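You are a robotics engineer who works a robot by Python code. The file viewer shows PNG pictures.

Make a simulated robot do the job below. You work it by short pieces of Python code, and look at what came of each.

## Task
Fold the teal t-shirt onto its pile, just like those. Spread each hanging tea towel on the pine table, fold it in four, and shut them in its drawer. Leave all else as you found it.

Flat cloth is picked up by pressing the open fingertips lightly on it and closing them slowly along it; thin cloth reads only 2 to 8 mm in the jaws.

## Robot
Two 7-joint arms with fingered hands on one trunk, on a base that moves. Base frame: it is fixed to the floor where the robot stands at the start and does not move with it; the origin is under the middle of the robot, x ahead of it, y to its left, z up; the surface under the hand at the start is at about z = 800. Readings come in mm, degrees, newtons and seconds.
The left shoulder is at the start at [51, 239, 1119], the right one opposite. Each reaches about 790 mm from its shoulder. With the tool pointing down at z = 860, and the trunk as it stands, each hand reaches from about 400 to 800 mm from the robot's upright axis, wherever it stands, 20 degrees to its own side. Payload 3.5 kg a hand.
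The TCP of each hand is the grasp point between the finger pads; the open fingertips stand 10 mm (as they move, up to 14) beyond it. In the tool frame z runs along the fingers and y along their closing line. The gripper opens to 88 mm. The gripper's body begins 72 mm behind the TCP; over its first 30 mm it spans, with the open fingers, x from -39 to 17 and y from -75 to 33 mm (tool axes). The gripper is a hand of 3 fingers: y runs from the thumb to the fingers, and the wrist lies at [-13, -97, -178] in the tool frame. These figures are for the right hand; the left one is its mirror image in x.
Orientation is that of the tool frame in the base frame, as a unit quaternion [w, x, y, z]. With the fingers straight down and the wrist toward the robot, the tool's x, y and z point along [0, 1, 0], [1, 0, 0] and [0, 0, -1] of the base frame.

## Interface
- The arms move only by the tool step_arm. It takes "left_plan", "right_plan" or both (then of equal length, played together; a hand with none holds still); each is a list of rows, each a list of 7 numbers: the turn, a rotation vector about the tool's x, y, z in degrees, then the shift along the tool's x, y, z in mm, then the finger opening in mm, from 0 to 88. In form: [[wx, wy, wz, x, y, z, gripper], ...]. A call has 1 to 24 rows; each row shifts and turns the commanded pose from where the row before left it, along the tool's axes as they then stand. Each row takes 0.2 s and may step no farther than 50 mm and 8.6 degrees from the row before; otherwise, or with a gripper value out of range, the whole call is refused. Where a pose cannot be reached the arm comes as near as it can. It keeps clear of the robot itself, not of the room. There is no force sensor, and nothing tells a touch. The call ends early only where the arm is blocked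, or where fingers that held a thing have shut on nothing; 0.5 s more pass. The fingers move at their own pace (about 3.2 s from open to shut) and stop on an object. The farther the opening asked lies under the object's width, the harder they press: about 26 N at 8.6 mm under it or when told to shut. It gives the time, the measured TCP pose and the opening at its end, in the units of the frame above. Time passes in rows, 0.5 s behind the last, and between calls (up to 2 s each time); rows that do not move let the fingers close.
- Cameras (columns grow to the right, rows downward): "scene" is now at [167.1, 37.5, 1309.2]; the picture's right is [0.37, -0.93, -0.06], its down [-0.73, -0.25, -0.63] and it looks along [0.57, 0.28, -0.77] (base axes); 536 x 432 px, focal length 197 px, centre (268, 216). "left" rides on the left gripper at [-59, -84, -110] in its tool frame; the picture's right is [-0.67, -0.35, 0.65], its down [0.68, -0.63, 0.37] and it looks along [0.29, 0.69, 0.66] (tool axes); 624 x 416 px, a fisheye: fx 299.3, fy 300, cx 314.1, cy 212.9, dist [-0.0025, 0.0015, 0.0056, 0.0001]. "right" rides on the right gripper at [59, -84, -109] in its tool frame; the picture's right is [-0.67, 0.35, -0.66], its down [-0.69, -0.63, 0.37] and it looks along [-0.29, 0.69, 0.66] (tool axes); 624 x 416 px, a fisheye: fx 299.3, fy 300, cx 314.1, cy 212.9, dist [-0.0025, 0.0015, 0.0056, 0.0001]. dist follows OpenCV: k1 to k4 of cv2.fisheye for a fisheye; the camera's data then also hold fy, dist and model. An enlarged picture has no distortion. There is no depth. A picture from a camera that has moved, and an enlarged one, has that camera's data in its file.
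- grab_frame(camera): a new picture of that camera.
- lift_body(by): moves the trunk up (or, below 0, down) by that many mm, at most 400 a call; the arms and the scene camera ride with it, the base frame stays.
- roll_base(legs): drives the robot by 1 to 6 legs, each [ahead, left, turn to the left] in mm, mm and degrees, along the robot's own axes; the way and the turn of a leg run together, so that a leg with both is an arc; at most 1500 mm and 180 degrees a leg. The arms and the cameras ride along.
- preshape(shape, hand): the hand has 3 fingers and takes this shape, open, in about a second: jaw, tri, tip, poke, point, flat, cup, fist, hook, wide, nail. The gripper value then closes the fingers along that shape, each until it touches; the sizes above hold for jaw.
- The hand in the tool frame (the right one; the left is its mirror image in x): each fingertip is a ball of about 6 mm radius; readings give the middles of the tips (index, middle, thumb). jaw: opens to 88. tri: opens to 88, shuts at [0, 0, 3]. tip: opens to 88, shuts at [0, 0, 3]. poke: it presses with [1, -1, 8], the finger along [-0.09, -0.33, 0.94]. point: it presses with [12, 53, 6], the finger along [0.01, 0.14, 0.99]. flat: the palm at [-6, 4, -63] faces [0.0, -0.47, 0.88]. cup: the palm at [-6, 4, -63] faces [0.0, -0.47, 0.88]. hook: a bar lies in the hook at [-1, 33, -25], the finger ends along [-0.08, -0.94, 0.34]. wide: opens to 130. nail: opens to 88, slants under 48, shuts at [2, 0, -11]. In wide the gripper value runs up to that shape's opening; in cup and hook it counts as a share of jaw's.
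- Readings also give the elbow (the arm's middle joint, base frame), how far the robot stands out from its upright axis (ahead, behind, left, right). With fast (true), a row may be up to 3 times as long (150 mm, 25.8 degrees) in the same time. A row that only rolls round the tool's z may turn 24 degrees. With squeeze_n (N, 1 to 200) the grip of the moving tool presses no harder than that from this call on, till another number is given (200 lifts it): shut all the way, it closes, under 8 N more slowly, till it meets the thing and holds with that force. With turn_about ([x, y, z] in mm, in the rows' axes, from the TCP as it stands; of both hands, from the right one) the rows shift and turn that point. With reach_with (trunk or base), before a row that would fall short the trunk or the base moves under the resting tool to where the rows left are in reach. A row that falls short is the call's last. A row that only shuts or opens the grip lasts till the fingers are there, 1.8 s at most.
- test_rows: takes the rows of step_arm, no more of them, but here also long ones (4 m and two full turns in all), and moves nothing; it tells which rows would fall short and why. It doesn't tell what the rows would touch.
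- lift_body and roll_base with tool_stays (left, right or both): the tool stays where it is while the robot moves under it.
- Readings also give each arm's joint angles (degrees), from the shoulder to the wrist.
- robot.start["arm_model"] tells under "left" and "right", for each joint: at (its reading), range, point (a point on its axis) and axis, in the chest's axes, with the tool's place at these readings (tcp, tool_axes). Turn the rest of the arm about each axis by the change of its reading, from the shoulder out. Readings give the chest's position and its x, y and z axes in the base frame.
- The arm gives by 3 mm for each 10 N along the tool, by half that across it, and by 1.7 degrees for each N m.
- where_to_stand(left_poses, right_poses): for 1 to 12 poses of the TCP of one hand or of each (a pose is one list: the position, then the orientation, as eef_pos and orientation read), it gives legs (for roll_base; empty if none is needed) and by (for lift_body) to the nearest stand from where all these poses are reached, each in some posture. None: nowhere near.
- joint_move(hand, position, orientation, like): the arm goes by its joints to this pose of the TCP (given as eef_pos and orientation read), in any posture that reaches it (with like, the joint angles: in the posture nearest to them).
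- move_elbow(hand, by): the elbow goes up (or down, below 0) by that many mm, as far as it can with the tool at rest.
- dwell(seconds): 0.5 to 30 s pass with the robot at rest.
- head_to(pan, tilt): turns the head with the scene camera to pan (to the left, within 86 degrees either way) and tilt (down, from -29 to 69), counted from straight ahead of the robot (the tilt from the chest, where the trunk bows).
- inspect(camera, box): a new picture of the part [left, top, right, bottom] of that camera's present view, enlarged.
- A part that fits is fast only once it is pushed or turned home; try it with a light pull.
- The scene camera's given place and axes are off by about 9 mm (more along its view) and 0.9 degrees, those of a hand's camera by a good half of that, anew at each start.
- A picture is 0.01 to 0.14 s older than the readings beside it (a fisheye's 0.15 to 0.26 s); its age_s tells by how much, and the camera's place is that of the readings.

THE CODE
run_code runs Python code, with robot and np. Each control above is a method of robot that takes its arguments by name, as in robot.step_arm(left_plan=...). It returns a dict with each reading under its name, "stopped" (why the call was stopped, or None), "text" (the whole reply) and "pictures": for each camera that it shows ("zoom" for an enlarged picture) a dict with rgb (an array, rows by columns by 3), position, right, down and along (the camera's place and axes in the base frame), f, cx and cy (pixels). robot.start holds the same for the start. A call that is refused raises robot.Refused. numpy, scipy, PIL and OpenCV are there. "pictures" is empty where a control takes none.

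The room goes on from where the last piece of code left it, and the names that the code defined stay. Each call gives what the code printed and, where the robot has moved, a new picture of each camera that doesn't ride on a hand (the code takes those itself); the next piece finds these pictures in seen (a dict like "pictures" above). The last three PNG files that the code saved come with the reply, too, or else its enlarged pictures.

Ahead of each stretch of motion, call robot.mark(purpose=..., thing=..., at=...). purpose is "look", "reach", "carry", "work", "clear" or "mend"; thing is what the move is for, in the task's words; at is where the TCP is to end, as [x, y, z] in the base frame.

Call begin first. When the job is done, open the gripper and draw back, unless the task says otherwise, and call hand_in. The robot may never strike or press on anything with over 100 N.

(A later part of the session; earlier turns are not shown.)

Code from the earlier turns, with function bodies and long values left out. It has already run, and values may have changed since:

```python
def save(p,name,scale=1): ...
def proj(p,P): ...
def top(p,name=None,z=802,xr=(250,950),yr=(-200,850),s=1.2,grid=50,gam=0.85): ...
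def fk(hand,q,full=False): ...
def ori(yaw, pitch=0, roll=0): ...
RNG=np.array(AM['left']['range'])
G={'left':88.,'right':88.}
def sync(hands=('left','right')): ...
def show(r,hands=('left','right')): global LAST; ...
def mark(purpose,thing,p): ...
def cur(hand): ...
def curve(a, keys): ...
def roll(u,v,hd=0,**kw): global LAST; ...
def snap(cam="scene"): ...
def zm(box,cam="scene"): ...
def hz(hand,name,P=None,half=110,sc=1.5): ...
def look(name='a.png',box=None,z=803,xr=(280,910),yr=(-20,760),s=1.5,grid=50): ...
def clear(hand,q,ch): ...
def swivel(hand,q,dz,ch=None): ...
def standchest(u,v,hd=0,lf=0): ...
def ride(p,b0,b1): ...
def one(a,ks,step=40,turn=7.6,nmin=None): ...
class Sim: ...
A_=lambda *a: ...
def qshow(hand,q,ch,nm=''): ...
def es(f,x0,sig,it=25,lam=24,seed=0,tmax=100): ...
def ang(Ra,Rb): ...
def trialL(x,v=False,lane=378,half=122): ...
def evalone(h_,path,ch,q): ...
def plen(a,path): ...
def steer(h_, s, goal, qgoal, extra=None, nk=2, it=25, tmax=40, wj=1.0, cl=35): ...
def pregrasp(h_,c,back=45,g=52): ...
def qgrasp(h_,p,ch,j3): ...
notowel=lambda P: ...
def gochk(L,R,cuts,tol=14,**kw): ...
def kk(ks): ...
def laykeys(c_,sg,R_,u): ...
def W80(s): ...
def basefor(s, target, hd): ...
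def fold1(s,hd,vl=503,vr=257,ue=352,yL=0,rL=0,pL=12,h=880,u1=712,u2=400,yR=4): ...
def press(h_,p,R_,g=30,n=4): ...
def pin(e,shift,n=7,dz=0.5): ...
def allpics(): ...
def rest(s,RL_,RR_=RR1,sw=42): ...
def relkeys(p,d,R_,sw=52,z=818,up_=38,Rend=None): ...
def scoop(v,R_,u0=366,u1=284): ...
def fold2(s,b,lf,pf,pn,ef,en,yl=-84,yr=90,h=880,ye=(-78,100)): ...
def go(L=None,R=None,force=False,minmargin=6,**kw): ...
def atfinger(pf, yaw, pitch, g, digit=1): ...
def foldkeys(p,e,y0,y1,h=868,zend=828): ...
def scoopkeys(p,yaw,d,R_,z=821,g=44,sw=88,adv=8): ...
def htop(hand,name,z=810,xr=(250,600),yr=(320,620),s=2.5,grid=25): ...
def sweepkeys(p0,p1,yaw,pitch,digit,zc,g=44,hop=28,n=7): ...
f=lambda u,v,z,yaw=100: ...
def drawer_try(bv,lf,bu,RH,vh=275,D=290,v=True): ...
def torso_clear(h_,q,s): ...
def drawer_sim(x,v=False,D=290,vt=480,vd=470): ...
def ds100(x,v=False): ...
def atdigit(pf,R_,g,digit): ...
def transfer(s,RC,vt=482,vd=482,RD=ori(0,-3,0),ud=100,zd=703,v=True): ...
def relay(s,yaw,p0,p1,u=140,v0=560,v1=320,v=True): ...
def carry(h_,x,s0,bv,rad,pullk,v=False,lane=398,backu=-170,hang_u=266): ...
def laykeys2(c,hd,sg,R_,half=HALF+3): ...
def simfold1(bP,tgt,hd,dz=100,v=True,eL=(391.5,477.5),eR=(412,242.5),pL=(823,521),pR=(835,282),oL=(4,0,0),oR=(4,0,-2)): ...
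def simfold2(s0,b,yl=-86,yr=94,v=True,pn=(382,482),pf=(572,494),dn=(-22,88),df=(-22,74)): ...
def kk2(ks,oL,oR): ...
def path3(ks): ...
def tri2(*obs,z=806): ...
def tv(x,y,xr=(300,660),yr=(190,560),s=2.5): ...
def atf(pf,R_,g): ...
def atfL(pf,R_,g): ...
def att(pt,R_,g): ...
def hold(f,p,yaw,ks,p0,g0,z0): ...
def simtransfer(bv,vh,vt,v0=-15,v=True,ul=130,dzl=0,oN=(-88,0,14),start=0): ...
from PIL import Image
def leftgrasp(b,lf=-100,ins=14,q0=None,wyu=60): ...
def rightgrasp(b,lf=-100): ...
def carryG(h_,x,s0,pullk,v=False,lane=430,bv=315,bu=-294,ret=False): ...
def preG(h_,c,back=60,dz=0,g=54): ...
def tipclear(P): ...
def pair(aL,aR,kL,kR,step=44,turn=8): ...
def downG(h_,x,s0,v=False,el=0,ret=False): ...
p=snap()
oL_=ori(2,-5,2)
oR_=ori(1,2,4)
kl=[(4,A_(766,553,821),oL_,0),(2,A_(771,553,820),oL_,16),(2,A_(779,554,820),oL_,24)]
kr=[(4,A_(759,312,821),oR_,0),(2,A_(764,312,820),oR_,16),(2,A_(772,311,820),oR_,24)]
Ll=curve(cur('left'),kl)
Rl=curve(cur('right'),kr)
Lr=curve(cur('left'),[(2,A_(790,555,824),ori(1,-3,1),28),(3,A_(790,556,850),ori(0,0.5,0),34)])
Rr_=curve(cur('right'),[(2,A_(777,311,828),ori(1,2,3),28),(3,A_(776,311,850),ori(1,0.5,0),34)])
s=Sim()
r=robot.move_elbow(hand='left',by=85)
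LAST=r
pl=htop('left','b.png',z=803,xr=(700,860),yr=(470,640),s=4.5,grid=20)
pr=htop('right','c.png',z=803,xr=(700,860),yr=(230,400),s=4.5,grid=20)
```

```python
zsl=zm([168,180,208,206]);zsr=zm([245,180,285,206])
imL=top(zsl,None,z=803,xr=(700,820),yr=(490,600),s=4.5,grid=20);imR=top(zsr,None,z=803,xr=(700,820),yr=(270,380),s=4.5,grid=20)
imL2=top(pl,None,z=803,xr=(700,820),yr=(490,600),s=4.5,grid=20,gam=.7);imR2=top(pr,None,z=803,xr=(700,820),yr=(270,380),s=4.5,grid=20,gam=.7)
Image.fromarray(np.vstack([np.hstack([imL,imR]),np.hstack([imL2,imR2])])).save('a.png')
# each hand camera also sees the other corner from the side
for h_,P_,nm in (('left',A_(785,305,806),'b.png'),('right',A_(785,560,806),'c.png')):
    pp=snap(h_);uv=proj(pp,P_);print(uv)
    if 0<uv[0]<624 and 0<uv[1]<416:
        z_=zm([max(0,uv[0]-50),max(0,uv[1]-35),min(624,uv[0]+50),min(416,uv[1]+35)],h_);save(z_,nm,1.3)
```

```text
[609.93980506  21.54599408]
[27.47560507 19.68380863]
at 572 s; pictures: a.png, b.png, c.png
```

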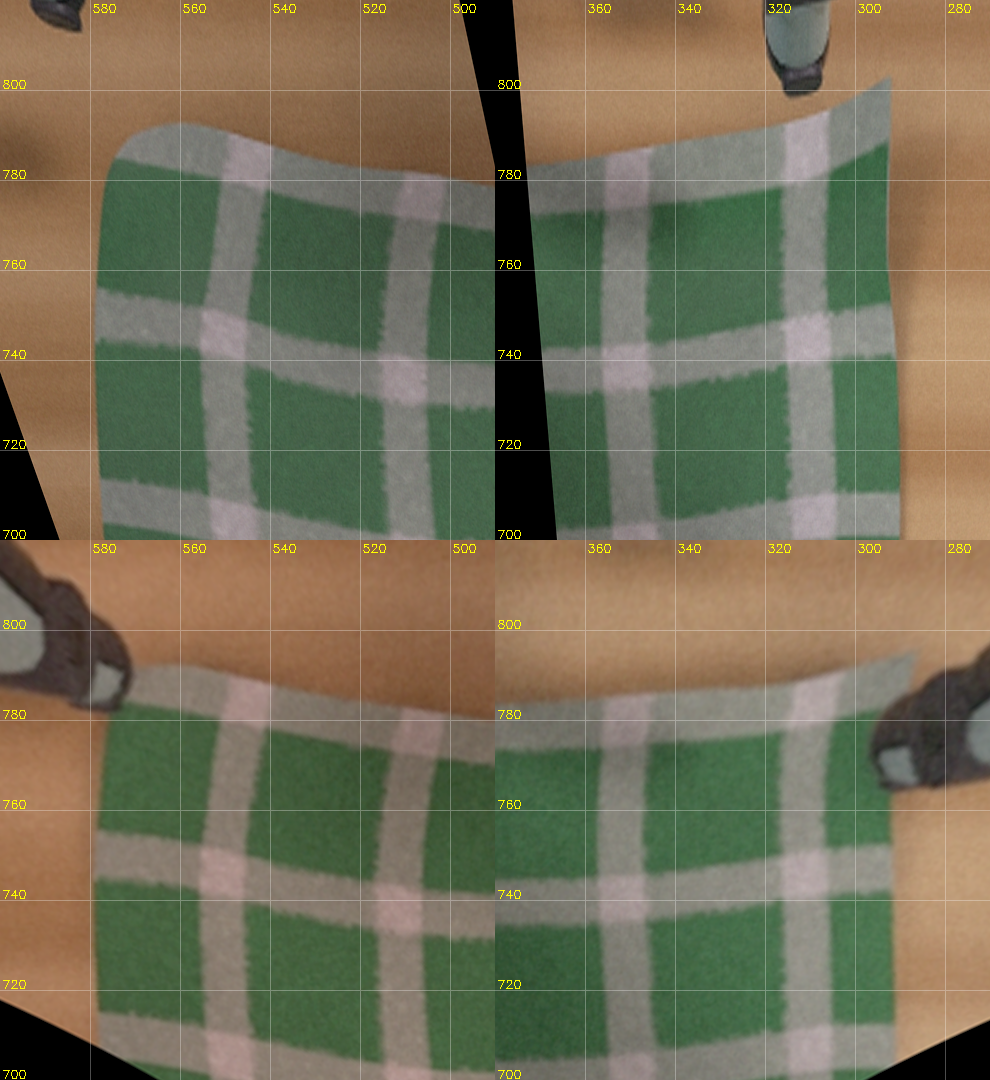

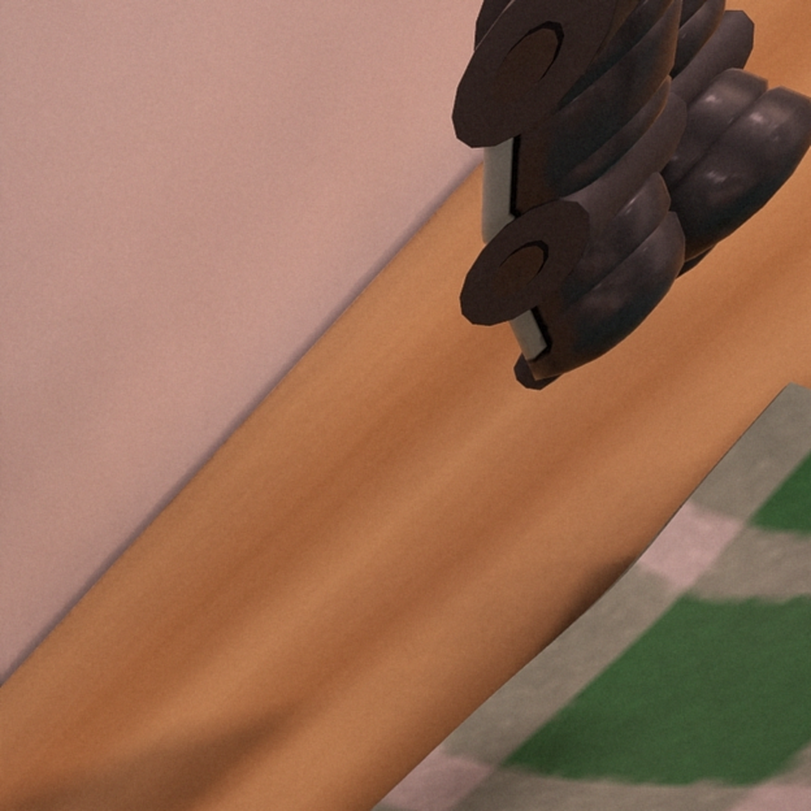

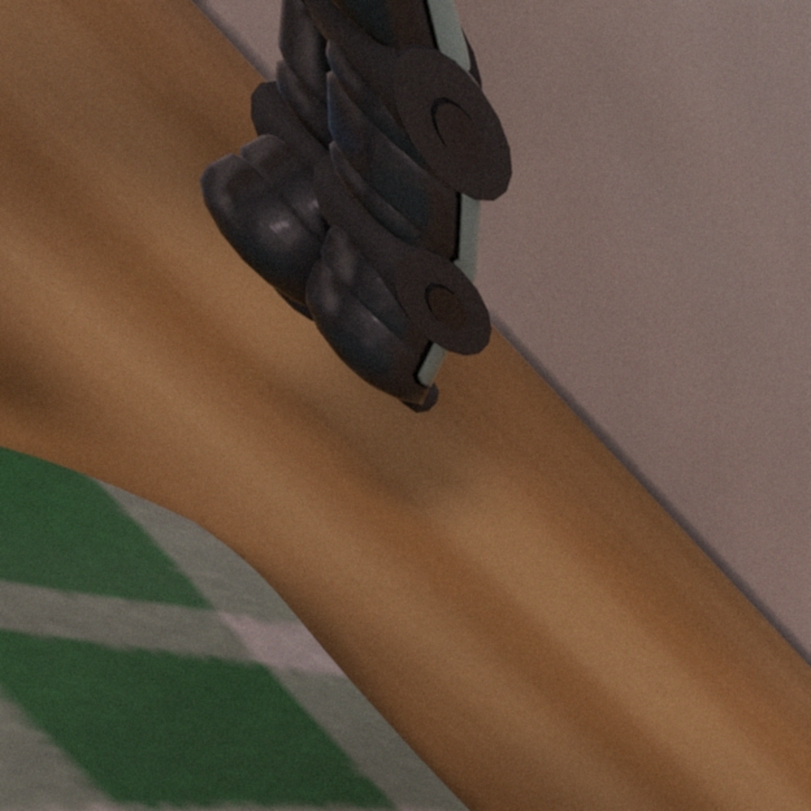

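```python
oL_=ori(-4,0.5,0);oR_=ori(3,0.5,0)
PL_=(780,556,809);PR_=(775,311,809)
Lp=press('left',PL_,oL_,g=31,n=3);Rp=press('right',PR_,oR_,g=31,n=3)
Lp+=pin(Lp[-1],-12,n=8,dz=0.6);Rp+=pin(Rp[-1],-12,n=8,dz=0.6);Lp+=[Lp[-1]];Rp+=[Rp[-1]]
s=Sim();s.arms(Lp,Rp,'pinch')
mark('reach','green tea towel: far corners',PR_)
go(Lp,Rp)
zL=hz('left','a.png',half=60,sc=1.1);zR=hz('right','b.png',half=60,sc=1.1)
save(zm([168,172,285,215]),'c.png',1.8);print(LAST['left_fingertips'],LAST['right_fingertips'])
```

```text
pinch[15]: err 0.0 margin 46 dq 3 clear (46, 'hump') aa 84 | l [88, 57, -59, 72, 83, -70, 53] el [415, 707, 978] | r [105, 26, -74, 56, 79, -76, 78] el [468, 85, 998]
t 576.3 stopped stopped in row 15 (left hand): the held thing left the tool; the commanded pose is now the measured one | base [ 27. 309.] 0.2 chest [ 100.  307. 1002.] tilt 19.8
  left [768.3 555.1 810.4] ypr [-4.2  0.5 -0. ] open 0.0 elbow [410. 704. 976.] q [89, 57, -58, 72, 83, -72, 53] ('err', array([ 0.2, -1.7,  0.8]))
  right [763.1 309.5 809.5] ypr [ 3.2  0.6 -0.4] open 0.5 elbow [ 462.   84. 1001.] q [107, 26, -75, 56, 80, -77, 78] ('err', array([ 0. , -0.8, -0.1]))
  >> ["left joints allow a turn about the tool's z of: [60.0, -80.0]", "right joints allow a turn about the tool's z of: [40.0, -60.0]", 'stopped in row 15 (left hand): the held thing left the tool; the commanded pose is now the measured one']
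Traceback (most recent call last):
  File "code316", line 7, in <module>
    go(Lp,Rp)
    ~~^^^^^^^
  File "code138", line 9, in go
    return _go(L,R,**kw)
  File "code16", line 46, in go
    show(r);sync(list(P));raise RuntimeError('stopped: '+str(r['stopped']))
                          ^^^^^^^^^^^^^^^^^^^^^^^^^^^^^^^^^^^^^^^^^^^^^^^^^
RuntimeError: stopped: stopped in row 15 (left hand): the held thing left the tool; the commanded pose is now the measured one
at 576 s; pictures: scene
```

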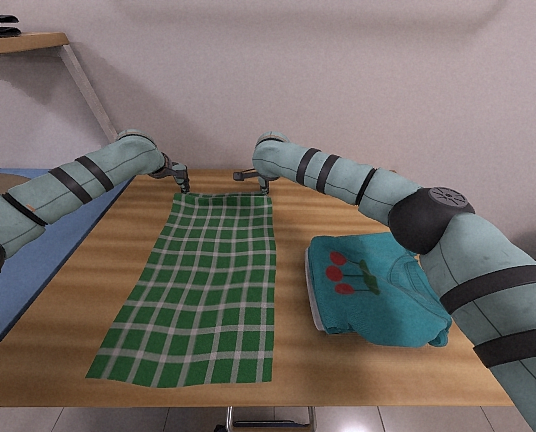

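```python
zL=hz('left','a.png',half=60,sc=1.1);zR=hz('right','b.png',half=60,sc=1.1)
save(zm([168,172,285,215]),'c.png',1.8);print(LAST['left_fingertips'],LAST['right_fingertips'])
```

```text
[[-6.0, -0.2, 2.4], [9.3, 0.4, 2.7], [1.3, 3.7, 1.6]] [[6.7, 4.6, 2.4], [-7.8, 2.2, 0.7], [3.2, -1.0, -0.2]]
at 579 s; pictures: a.png, b.png, c.png
```

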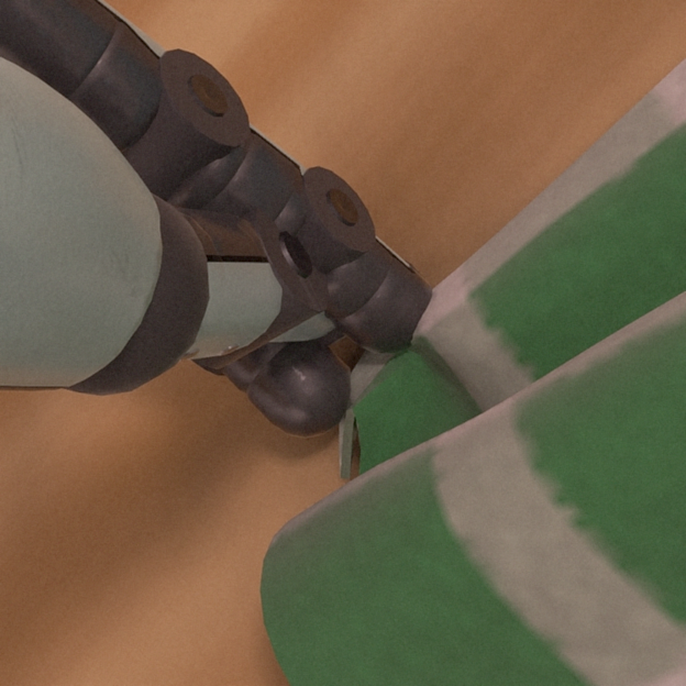

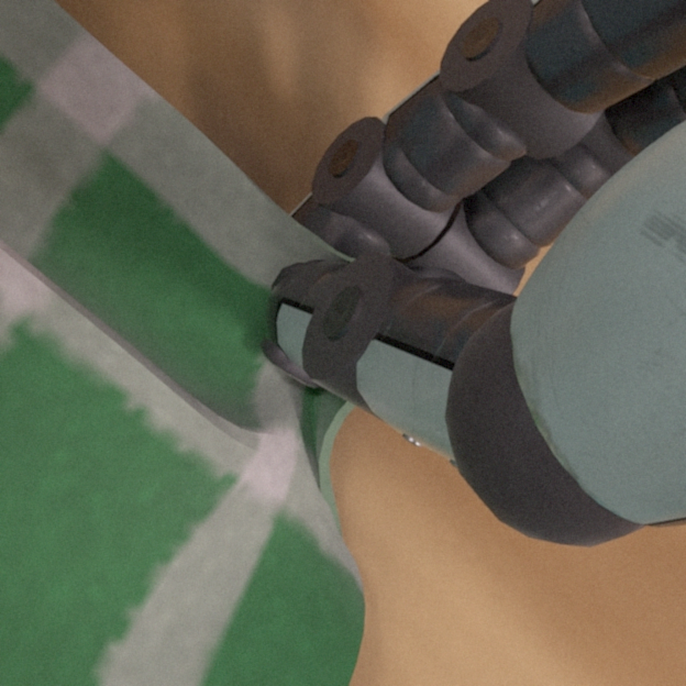

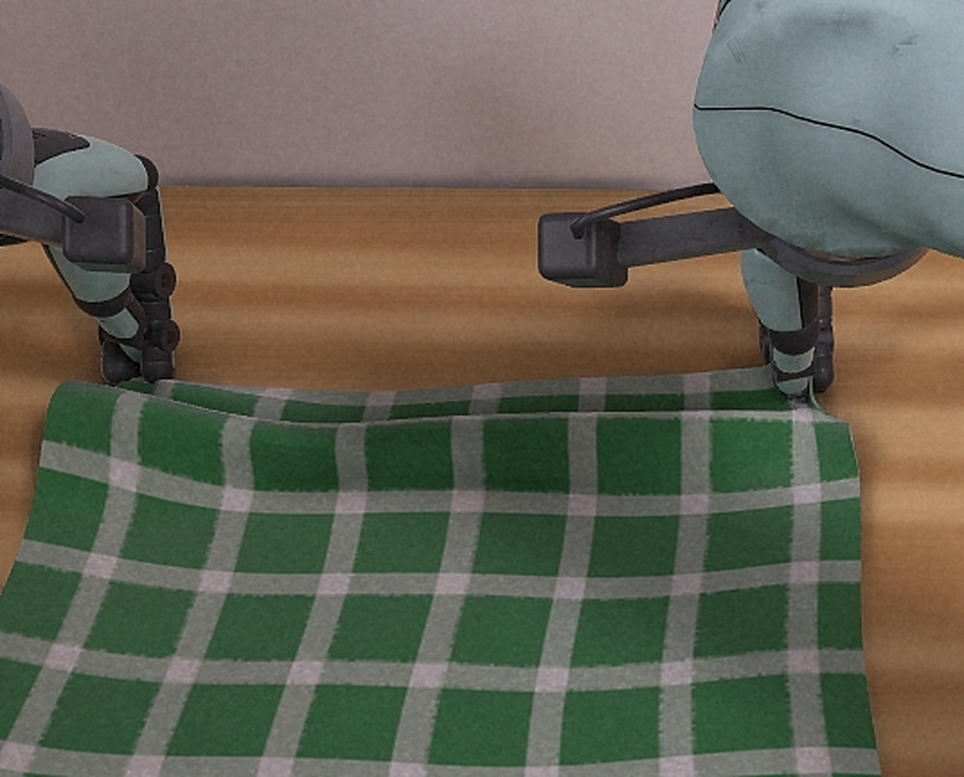

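```python
G['left']=0;G['right']=0
mark('mend','green tea towel: far left corner, missed pinch',(765,548,809))
Lp=curve(cur('left'),[(2,A_(774,554,826),ori(-4,0.5,0),6),(5,A_(768,549,838),ori(-2,0.5,0),44)])
go(Lp,None);print(LAST['left_fingertips'])
zsl=zm([165,178,213,210]);pl=snap('left')
kw=dict(z=803,xr=(680,810),yr=(490,600),s=4.5,grid=20)
Image.fromarray(np.hstack([top(zsl,None,**kw),top(pl,None,gam=.7,**kw)])).save('a.png')
zL=hz('left','b.png',P=A_(755,555,808),half=70,sc=1.1)
pp=snap('right');uv=proj(pp,A_(750,555,806));print(uv)
z_=zm([max(0,uv[0]-50),max(0,uv[1]-35),min(624,uv[0]+50),min(416,uv[1]+35)],'right');save(z_,'c.png',1.2)
```

```text
t 581.2 stopped None | base [ 27. 309.] 0.2 chest [ 100.  307. 1002.] tilt 19.8
  left [768.  548.7 838.2] ypr [-2.   0.6 -0.2] open 37.4 elbow [413. 701. 989.] q [92, 57, -58, 72, 85, -76, 58] ('err', array([-0. , -0.3,  0.2]))
  right [763.  309.4 809.6] ypr [ 3.1  0.6 -0.4] open 0.5 elbow [ 462.   84. 1001.] q [107, 26, -75, 56, 80, -77, 78] ('err', array([-0. , -0.1,  0.1]))
  >> ["left joints allow a turn about the tool's z of: [60.0, -80.0]"]
[[-5.1, 27.4, 4.6], [10.0, 26.5, 2.8], [0.1, -27.1, 1.4]]
[ 14.67169942 -31.90544343]
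at 581 s; pictures: scene, a.png, b.png, c.png
```

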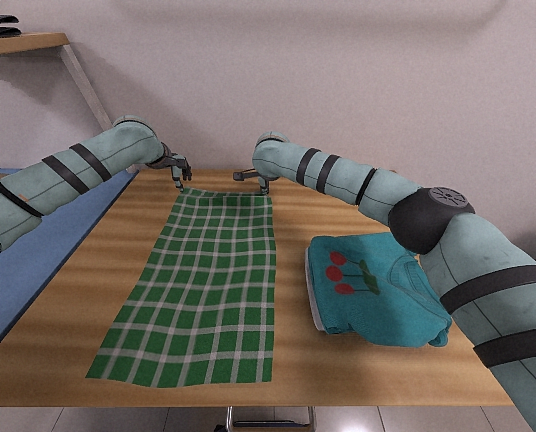

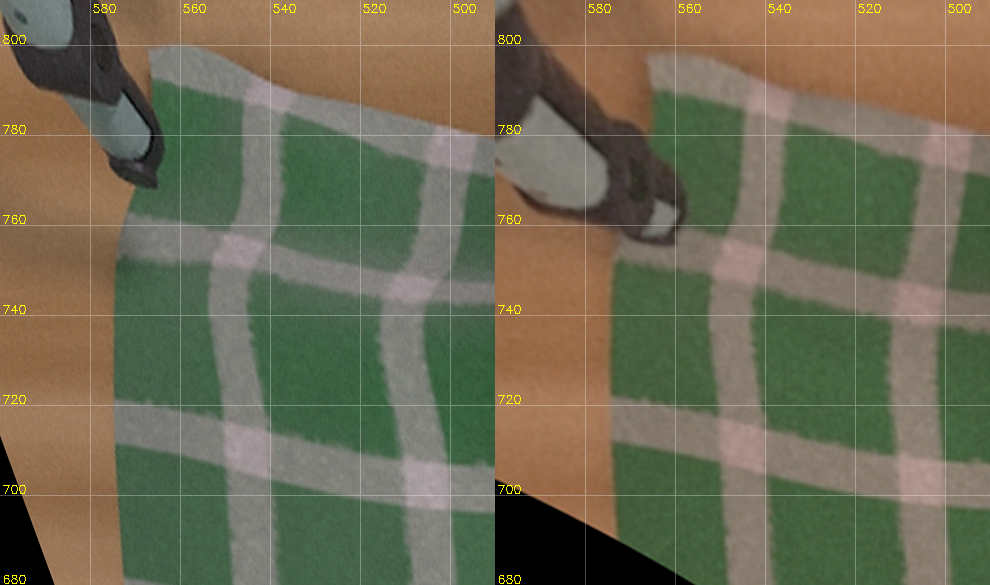

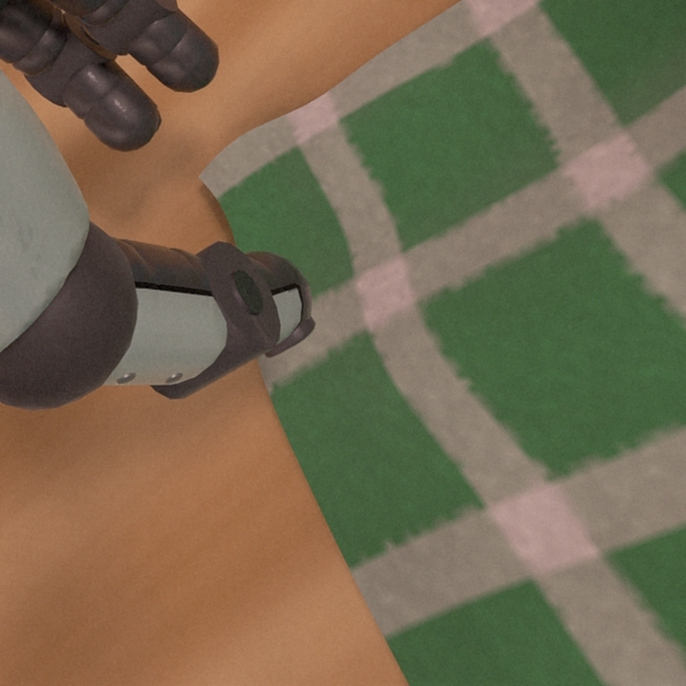

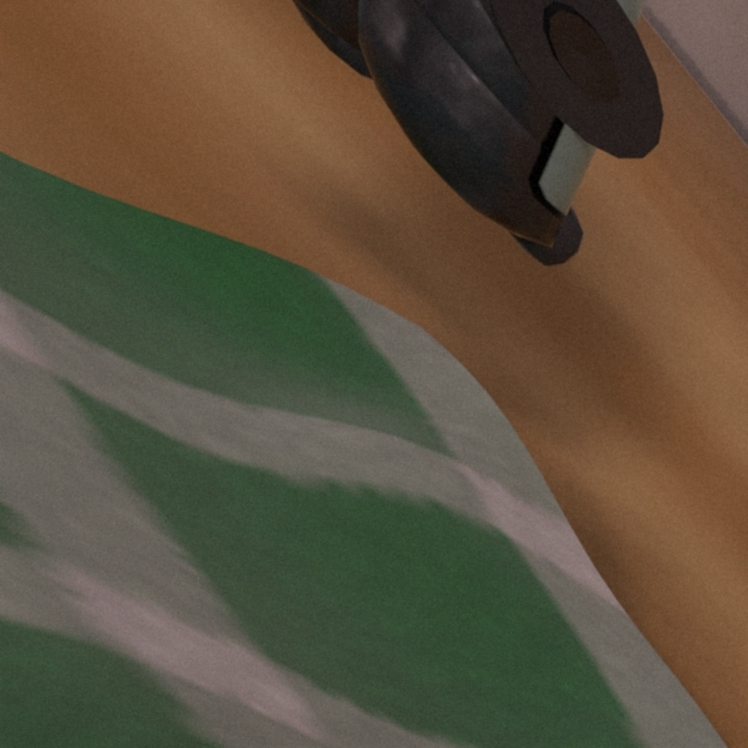

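```python
o_=ori(-10,1.8,0)
Lp=curve(cur('left'),[(2,A_(779,547,822),o_,35),(3,A_(779.5,547,807.7),o_,34)])
Lp+=pin(Lp[-1],-13,n=9,dz=0.3);Lp+=[Lp[-1]]
go(Lp,None);print(LAST['left_fingertips'])
zL=hz('left','a.png',half=60,sc=1.1);zR=hz('right','b.png',half=60,sc=1.1)
save(zm([168,172,285,215]),'c.png',1.8)
```

```text
t 584.9 stopped None | base [ 27. 309.] 0.2 chest [  99.  307. 1002.] tilt 19.7
  left [766.3 549.6 809.8] ypr [-10.    1.9   0.1] open 3.1 elbow [406. 708. 970.] q [87, 57, -56, 72, 84, -69, 45] ('err', array([-0.4,  0.3,  1.8]))
  right [762.4 309.5 809.9] ypr [ 3.2  0.6 -0.4] open 0.5 elbow [ 462.   84. 1001.] q [106, 26, -75, 56, 80, -76, 78] ('err', array([-0.6, -0. ,  0.4]))
  >> ["left joints allow a turn about the tool's z of: [50.0, -90.0]"]
[[-5.1, 6.5, 3.0], [9.6, 5.1, 0.7], [-3.7, -1.9, 0.8]]
at 586 s; pictures: scene, a.png, b.png, c.png
```

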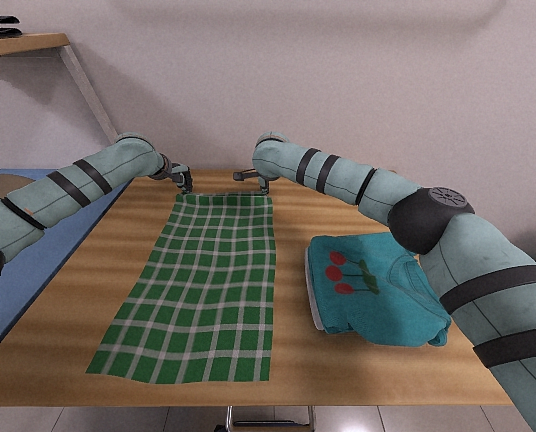

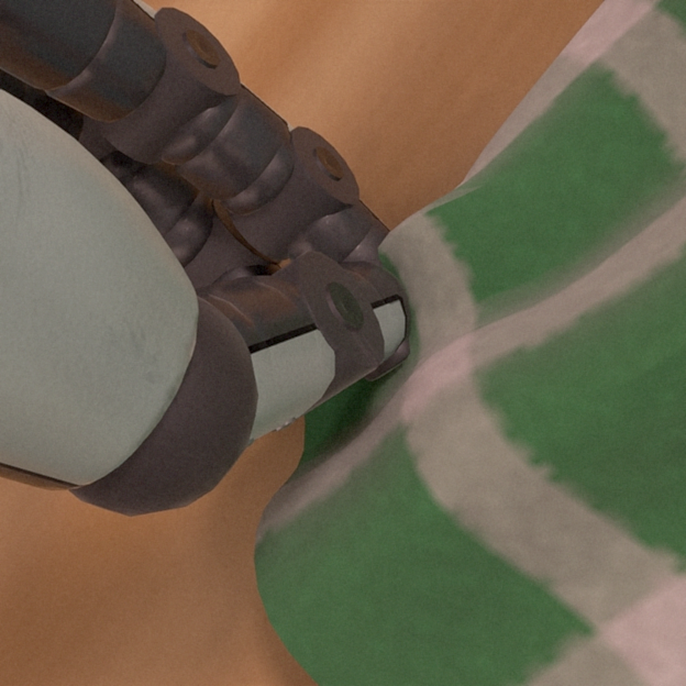

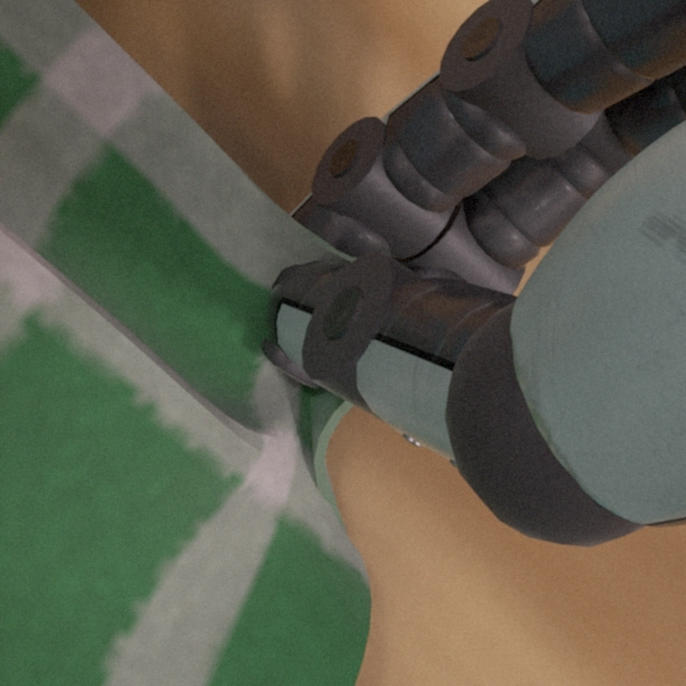

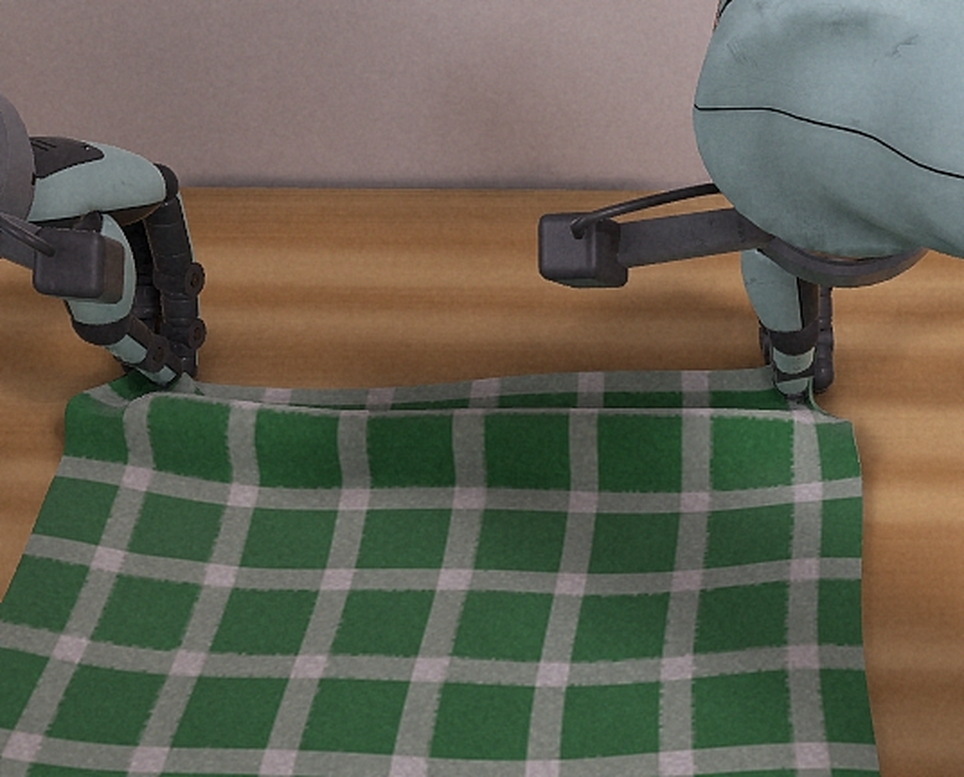

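```python
q=look('a.png',xr=(280,820),yr=(240,620),s=2,grid=25)
for bv,bu in ((305,-270),(290,-270),(290,-250)):
    s=Sim();print(bv,bu)
    kl=[(2,A_(752,549,835),ori(-7,3,0),0),(3,A_(705,550,880),ori(-2,8,2),0)];kr=[(2,A_(748,310,835),ori(3,3,0),0),(3,A_(701,310,880),ori(2,8,0),0)]
    s.arms(curve(cur('left'),kl),curve(cur('right'),kr),'up')
    s.body((bu+40,bv,0),nm='back',n=12);print(s.p['left'][0].round())
    s.keys([(A_(400,550,845),ori(4,22,7),0),(A_(372,550,824),ori(4,20,7),0),(A_(345,550,823),ori(4,20,7),0),(A_(320,550,823),ori(4,14,7),24)],[(A_(400,310,845),ori(2,22,-2),0),(A_(372,310,824),ori(2,20,-2),0),(A_(345,310,823),ori(2,20,-2),0),(A_(320,310,823),ori(2,10,-2),24)],'down');print(W80(s),[round(torso_clear(h_,s.q[h_],s)) for h_ in s.q])
```

```text
305 -270
up[5]: err 0.0 margin 45 dq 7 clear (57, 'hump') aa 77 | l [88, 70, -56, 99, 79, -80, 74] el [377, 756, 1010] | r [111, 38, -77, 86, 79, -89, 102] el [463, 31, 1045]
back: err 0.0 margin 45 dq 0 clear (23, 'upper', 'post2') aa 999 | l [88, 70, -56, 99, 79, -80, 74] el [121, 751, 1010] | r [111, 38, -77, 86, 79, -89, 102] el [205, 26, 1045]
[449. 544. 880.]
down[7]: err 0.0 margin 10 dq 10 clear (-31, 'post2') aa 54 | l [75, 80, -59, 134, 63, -98, 111] el [69, 793, 1001] | r [107, 39, -82, 114, 79, -109, 135] el [205, 16, 1026]
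{'post2': -31, 'flour': 38} [174, 156]
290 -270
up[5]: err 0.0 margin 45 dq 7 clear (57, 'hump') aa 77 | l [88, 70, -56, 99, 79, -80, 74] el [377, 756, 1010] | r [111, 38, -77, 86, 79, -89, 102] el [463, 31, 1045]
back: err 0.0 margin 45 dq 0 clear (32, 'upper', 'post2') aa 999 | l [88, 70, -56, 99, 79, -80, 74] el [121, 736, 1010] | r [111, 38, -77, 86, 79, -89, 102] el [205, 11, 1045]
[449. 529. 880.]
down[7]: err 0.0 margin 10 dq 10 clear (-34, 'post2') aa 54 | l [74, 84, -58, 134, 62, -94, 108] el [55, 786, 1007] | r [108, 36, -82, 112, 79, -110, 135] el [207, 16, 1026]
{'post2': -34, 'flour': 35} [179, 151]
290 -250
up[5]: err 0.0 margin 45 dq 7 clear (57, 'hump') aa 77 | l [88, 70, -56, 99, 79, -80, 74] el [377, 756, 1010] | r [111, 38, -77, 86, 79, -89, 102] el [463, 31, 1045]
back: err 0.0 margin 45 dq 0 clear (48, 'upper', 'post2') aa 999 | l [88, 70, -56, 99, 79, -80, 74] el [141, 736, 1010] | r [111, 38, -77, 86, 79, -89, 102] el [225, 11, 1045]
[469. 529. 880.]
down[7]: err 0.0 margin 5 dq 11 clear (-26, 'post2') aa 54 | l [73, 86, -58, 139, 62, -95, 111] el [67, 791, 1013] | r [109, 36, -83, 115, 82, -113, 140] el [227, 18, 1030]
{'shelf': 56, 'post2': -26, 'flour': 47} [161, 150]
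at 587 s; pictures: a.png
```

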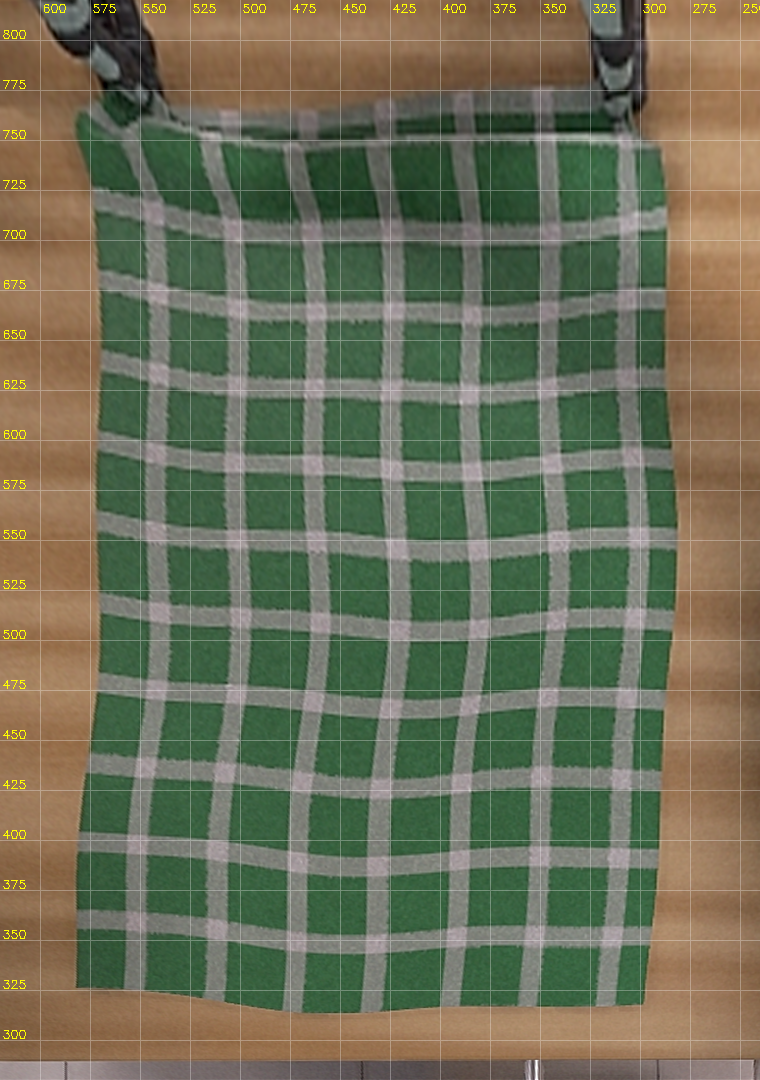

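```python
def f1G(x,v=False,ret=False):
    u1,bu,dv=x[:3];O=[ori(*a) for a in np.reshape(x[3:],(-1,3))]
    s=Sim(v=False);pen=0;need={'post2':35,'white':25,'flour':35,'shelf':45,'table':35}
    def k(ks,nm):
        nonlocal pen
        P=one(s.p['left'],ks,step=40,turn=10);e=evalone('left',P,s.ch(),s.q['left']);s.q.update(e['q']);s.p['left']=P[-1];Q=np.array(e['Q']['left']);M=np.minimum(Q-RNG[:,0],RNG[:,1]-Q).min(0)
        pen+=10*e['err']+2*np.maximum(0,15-M).sum()+sum(max(0,need.get(kk_,30)-x_) for kk_,x_ in e['W'].items())+max(0,30-np.abs(Q[:,5]).min())+max(0,max(35-(120+(R_@[-59,-84,-112])[1]) for p,R_,g in P))
        if v: qshow('left',s.q['left'],s.ch(),nm);print('   ',{k:round(x) for k,x in e['W'].items() if x<70})
    k([(A_(u1,550,885),O[0],0)],'up')
    b0=s.b.copy();s.b=A_(bu,b0[1]+dv,b0[2]);s.p['left']=ride(s.p['left'],b0,s.b)
    w=min(clear('left',s.q['left'],standchest(*(b0*(1-t)+s.b*t),s.lf)) for t in (.4,.7,.85,1));pen+=max(0,need.get(w[2],30)-w[0]);uh=s.p['left'][0][0];pen+=max(0,440-uh)
    if v: print('roll',w,s.p['left'][0].round())
    k([(A_(375,558,824),O[1],0),(A_(345,558,823),O[1],0),(A_(318,558,823),O[2],24)],'down')
    pen+=0.5*abs(dv-6)+0.25*ang(O[1],ori(2,20,3))+0.4*ang(O[2],ori(2,12,3))+0.15*ang(O[0],ori(-4,15,0))+0.5*max(0,u1-750)
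    return s if ret else pen
x=es(f1G,[745,-280,0,-2,10,5,4,20,7,4,14,7],[10,12,10]+[6]*9,it=40,tmax=80);print(f1G(x,True),x.round())
```

```text
es 39 33.7
up l [82, 69, -51, 94, 70, -62, 59] p [744, 550, 885] ypr [-10.  18.   1.] z [ 0.3  -0.04 -0.95] y [ 0.94 -0.17  0.31] el [374, 759, 991] (78, 'upper', 'shelf')
    {}
roll (39, 'upper', 'post2') [527. 556. 885.]
down l [88, 77, -64, 128, 98, -112, 101] p [318, 558, 823] ypr [ -1. -10.  17.] z [-0.16  0.29 -0.94] y [ 0.98 -0.02 -0.18] el [137, 782, 1025] (23, 'upper', 'post2')
    {'shelf': 44, 'post2': 23}
33.7150929473285 [ 744. -190.    6.  -10.   18.    1.   -3.   -1.   19.   -1.  -10.   17.]
at 587 s; pictures: none, as the robot has not moved
```

```python
def tryf1(el,bu,bv0,u1=735,rl=5,pt=18,v=False):
    s=Sim(v=False);out=[]
    if el: s.q['left']=swivel('left',s.q['left'],el,s.ch())
    if bv0!=309: s.body((27,bv0,0.2),stay=('left','right'))
    s.keys([(A_(u1,550,885),ori(-5,10,rl/2),0)],[(A_(u1-4,310,885),ori(2,10,0),0)],'up')
    b0=s.b.copy();b1=A_(bu,b0[1]+5,b0[2]);w=min(clear('left',s.q['left'],standchest(*(b0*(1-t)+b1*t),s.lf)) for t in (.4,.7,.85,1))
    s.body(b1);uh=s.p['left'][0][0]
    s.keys([(A_(378,558,824),ori(2,pt,rl),0),(A_(350,558,823),ori(2,pt,rl),0),(A_(322,558,823),ori(2,pt-8,rl),24)],[(A_(372,318,824),ori(0,pt,-2),0),(A_(344,318,823),ori(0,pt,-2),0),(A_(316,318,823),ori(0,pt-8,-2),24)],'down')
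    print((el,bu,bv0,u1,rl,pt),'roll',w,'uh',round(uh),'margin',s.e['margin'],W80(s),s.q['left'].round().astype(int).tolist(),(s.ch()[1]@fk('left',s.q['left'],True)[2][3]+s.ch()[0]).round(),'aa',round(s.worst['aa']))
for el in (0,-30,-45,-60):
    for bu,u1 in ((-230,735),(-270,745),(-300,760)):
        tryf1(el,bu,309,u1)
for bv0 in (260,220):
    for bu,u1 in ((-230,735),(-270,745)): tryf1(0,bu,bv0,u1)
```

```text
(0, -230, 309, 735, 5, 18) roll (29, 'upper', 'post2') uh 478 margin 12 {'post2': -38, 'flour': 32} [75, 81, -57, 132, 67, -92, 104] [  64.  805. 1005.] aa 57
(0, -270, 309, 745, 5, 18) roll (4, 'upper', 'post2') uh 448 margin 21 {'post2': -52, 'flour': 7} [77, 77, -57, 123, 67, -89, 98] [ 42. 793. 995.] aa 57
(0, -300, 309, 760, 5, 18) roll (-1, 'upper', 'post2') uh 433 margin 29 {'post2': -45, 'white': 59, 'flour': -8} [78, 74, -57, 115, 67, -86, 93] [ 26. 782. 989.] aa 57
(-30, -230, 309, 735, 5, 18) roll (34, 'upper', 'post2') uh 478 margin 13 {'post2': -42, 'white': 46, 'bluetop': 51, 'flour': 29} [63, 75, -41, 131, 69, -99, 100] [ 61. 803. 959.] aa 57
(-30, -270, 309, 745, 5, 18) roll (11, 'upper', 'post2') uh 448 margin 22 {'post2': -49, 'white': 32, 'bluetop': 49, 'flour': 5} [65, 71, -42, 122, 68, -97, 93] [ 39. 789. 949.] aa 57
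(-30, -300, 309, 760, 5, 18) roll (6, 'upper', 'post2') uh 433 margin 29 {'post2': -49, 'white': 22, 'bluetop': 52, 'flour': -9} [68, 67, -42, 115, 67, -94, 88] [ 23. 777. 944.] aa 57
(-45, -230, 309, 735, 5, 18) roll (39, 'upper', 'post2') uh 478 margin 13 {'blue': 47, 'post2': -43, 'white': 28, 'bluetop': 27, 'flour': 28} [57, 71, -33, 131, 70, -105, 97] [ 59. 798. 930.] aa 57
(-45, -270, 309, 745, 5, 18) roll (17, 'upper', 'post2') uh 448 margin 22 {'blue': 42, 'post2': -44, 'white': 11, 'bluetop': 31, 'flour': 5} [60, 66, -34, 122, 68, -101, 91] [ 37. 783. 921.] aa 57
(-45, -300, 309, 760, 5, 18) roll (13, 'upper', 'post2') uh 433 margin 29 {'blue': 40, 'post2': -51, 'white': 1, 'bluetop': 37, 'flour': -7} [63, 63, -35, 115, 66, -99, 86] [ 21. 770. 917.] aa 57
(-60, -230, 309, 735, 5, 18) roll (46, 'upper', 'post2') uh 478 margin 14 {'blue': 12, 'post2': -39, 'white': 5, 'bluetop': 8, 'flour': 28} [51, 63, -24, 130, 70, -112, 93] [ 57. 784. 889.] aa 57
(-60, -270, 309, 745, 5, 18) roll (26, 'upper', 'post2') uh 448 margin 23 {'blue': 8, 'post2': -38, 'white': -14, 'bluetop': 19, 'flour': 8} [55, 59, -25, 121, 67, -108, 87] [ 35. 768. 884.] aa 57
(-60, -300, 309, 760, 5, 18) roll (22, 'upper', 'post2') uh 433 margin 30 {'blue': 8, 'post2': -53, 'white': -23, 'bluetop': 30, 'flour': -1} [58, 56, -26, 114, 65, -105, 82] [ 20. 755. 882.] aa 57
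(0, -230, 260, 735, 5, 18) roll (38, 'upper', 'post2') uh 478 margin 14 {'shelf': 45, 'post2': -47, 'flour': 26} [69, 90, -53, 130, 65, -79, 95] [  23.  777. 1024.] aa 57
(0, -270, 260, 745, 5, 18) roll (18, 'upper', 'post2') uh 448 margin 23 {'post2': -63, 'flour': 9} [72, 85, -54, 121, 66, -78, 89] [   7.  766. 1009.] aa 57
(0, -230, 220, 735, 5, 18) roll (45, 'upper', 'post2') uh 478 margin 16 {'shelf': 28, 'post2': -54, 'flour': 14} [63, 97, -50, 128, 63, -68, 88] [  -7.  746. 1042.] aa 57
(0, -270, 220, 745, 5, 18) roll (25, 'upper', 'post2') uh 448 margin 25 {'shelf': 50, 'post2': -46, 'flour': 3} [67, 90, -51, 119, 65, -69, 82] [ -19.  738. 1021.] aa 57
at 587 s; pictures: none, as the robot has not moved
```

```python
def tryf1(bu,u1,yw,pt,rl,dv=5,uend=325,pt2=None):
    s=Sim(v=False);h_='left';Wm={};mg=99
    def k(ks):
        nonlocal mg
        P=one(s.p[h_],ks,step=40,turn=10);e=evalone(h_,P,s.ch(),s.q[h_]);s.q.update(e['q']);s.p[h_]=P[-1];mg=min(mg,e['margin'] if e['err']<1 else -99)
        for k_,x_ in e['W'].items(): Wm[k_]=min(Wm.get(k_,999),x_)
    k([(A_(u1,550,885),ori((yw-10)/2,pt/2+2,rl*0.7),0)])
    b0=s.b.copy();b1=A_(bu,b0[1]+dv,b0[2]);w=min(clear('left',s.q['left'],standchest(*(b0*(1-t)+b1*t),s.lf)) for t in (.4,.7,.8,.9,1));Wm[w[2]]=min(Wm[w[2]],w[0])
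    s.b=b1;s.p[h_]=ride(s.p[h_],b0,b1);uh=s.p[h_][0][0]
    k([(A_(378,558,824),ori(yw,pt,rl),0),(A_(350,558,823),ori(yw,pt,rl),0),(A_(uend,558,823),ori(yw,pt-8,rl),24)])
    return round(min(Wm.values())),min(Wm,key=Wm.get),mg,round(uh),(s.ch()[1]@fk('left',s.q['left'],True)[2][3]+s.ch()[0]).round().tolist()
for yw,pt,rl in ((2,5,5),(2,5,15),(12,5,10),(12,12,15),(20,5,10),(20,12,20),(10,0,20),(10,10,25)):
    print((yw,pt,rl))
    for bu,u1 in ((-170,700),(-210,730),(-260,760),(-320,790)): print('    ',bu,u1,tryf1(bu,u1,yw,pt,rl))
```

```text
(2, 5, 5)
     -170 700 (6, 'post2', 8, 503, [114.0, 810.0, 1033.0])
     -210 730 (-11, 'post2', 17, 493, [92.0, 799.0, 1023.0])
     -260 760 (-34, 'post2', 29, 473, [66.0, 782.0, 1013.0])
     -320 790 (-35, 'post2', 44, 443, [35.0, 756.0, 1001.0])
(2, 5, 15)
     -170 700 (27, 'post2', 8, 503, [143.0, 791.0, 1031.0])
     -210 730 (12, 'post2', 17, 493, [117.0, 781.0, 1023.0])
     -260 760 (-12, 'post2', 29, 473, [86.0, 765.0, 1014.0])
     -320 790 (-16, 'post2', 45, 443, [50.0, 738.0, 1003.0])
(12, 5, 10)
     -170 700 (28, 'post2', 9, 503, [144.0, 790.0, 1033.0])
     -210 730 (13, 'post2', 18, 493, [118.0, 780.0, 1025.0])
     -260 760 (-10, 'post2', 30, 473, [87.0, 763.0, 1016.0])
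     -320 790 (-14, 'post2', 46, 443, [52.0, 736.0, 1004.0])
(12, 12, 15)
     -170 700 (39, 'post2', 6, 503, [158.0, 780.0, 1024.0])
     -210 730 (21, 'post2', 15, 493, [128.0, 772.0, 1016.0])
     -260 760 (-4, 'post2', 26, 473, [94.0, 757.0, 1007.0])
     -320 790 (-10, 'post2', 42, 443, [54.0, 733.0, 995.0])
(20, 5, 10)
     -170 700 (32, 'shelf', 11, 503, [156.0, 781.0, 1037.0])
     -210 730 (22, 'post2', 20, 493, [129.0, 771.0, 1028.0])
     -260 760 (0, 'post2', 32, 473, [96.0, 754.0, 1017.0])
     -320 790 (-3, 'post2', 48, 443, [59.0, 727.0, 1004.0])
(20, 12, 20)
     -170 700 (33, 'shelf', 10, 503, [186.0, 753.0, 1036.0])
     -210 730 (42, 'post2', 19, 493, [153.0, 747.0, 1023.0])
     -260 760 (22, 'post2', 31, 473, [115.0, 733.0, 1008.0])
     -320 790 (18, 'post2', 42, 443, [72.0, 708.0, 994.0])
(10, 0, 20)
     -170 700 (28, 'shelf', 14, 503, [171.0, 767.0, 1041.0])
     -210 730 (33, 'post2', 23, 493, [142.0, 757.0, 1033.0])
     -260 760 (15, 'post2', 35, 473, [109.0, 740.0, 1022.0])
     -320 790 (15, 'post2', 52, 443, [70.0, 711.0, 1008.0])
(10, 10, 25)
     -170 700 (38, 'shelf', 9, 503, [183.0, 757.0, 1031.0])
     -210 730 (39, 'post2', 18, 493, [150.0, 750.0, 1020.0])
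     -260 760 (19, 'post2', 29, 473, [112.0, 736.0, 1008.0])
     -320 790 (13, 'post2', 45, 443, [69.0, 712.0, 996.0])
at 587 s; pictures: none, as the robot has not moved
```

```python
oL2=ori(14,12,16);oR2=ori(7,14,4)
s=Sim()
kl=[(2,A_(756,549,836),ori(-6,4,4),0),(3,A_(722,551,886),ori(3,9,12),0)];kr=[(2,A_(750,310,836),ori(4,3,1),0),(3,A_(710,312,886),ori(5,9,3),0)]
Lp=curve(cur('left'),kl);Rp=curve(cur('right'),kr);s.arms(Lp,Rp,'up');print(W80(s))
s.body((-203,313,0.2),nm='back',n=12);print(s.p['left'][0].round(),s.p['right'][0].round())
s.keys([(A_(432,556,852),ori(10,14,15),0),(A_(382,557,825),oL2,0),(A_(359,557,823),oL2,0),(A_(325,557,823),ori(14,4,16),24)],[(A_(417,316,852),ori(6,16,4),0),(A_(366,317,825),oR2,0),(A_(343,317,823),oR2,0),(A_(315,317,823),ori(7,6,4),24)],'down');print(W80(s),[round(torso_clear(h_,s.q[h_],s)) for h_ in s.q])
assert s.worst['clear']>20 and s.worst['aa']>20 and s.worst['margin']>8,s.worst
mark('work','green tea towel: first fold',(366,317,825))
go(Lp,Rp,quiet=True)
zL=hz('left','b.png',half=80,sc=1.0);zR=hz('right','c.png',half=80,sc=1.0)
print(LAST['left_opening'],LAST['right_opening']);q=look('a.png',xr=(280,820),yr=(240,620),s=2,grid=25)
```

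```text
up[5]: err 0.0 margin 49 dq 8 clear (56, 'hump') aa 65 | l [93, 64, -61, 95, 75, -94, 82] el [403, 727, 1016] | r [109, 39, -75, 85, 77, -83, 97] el [462, 22, 1040]
{'shelf': 58, 'hump': 56}
back: err 0.0 margin 49 dq 0 clear (57, 'upper', 'shelf') aa 999 | l [93, 64, -61, 95, 75, -94, 82] el [173, 731, 1016] | r [109, 39, -75, 85, 77, -83, 97] el [232, 26, 1040]
[492. 555. 886.] [480. 316. 886.]
down[7]: err 0.0 margin 14 dq 13 clear (29, 'post2') aa 58 | l [89, 73, -69, 130, 91, -124, 128] el [139, 767, 1017] | r [105, 45, -80, 122, 77, -101, 131] el [225, -6, 1024]
{'pile': 58, 'shelf': 52, 'post2': 29} [181, 154]
0.0 0.5
at 589 s; pictures: scene, b.png, c.png, a.png
```

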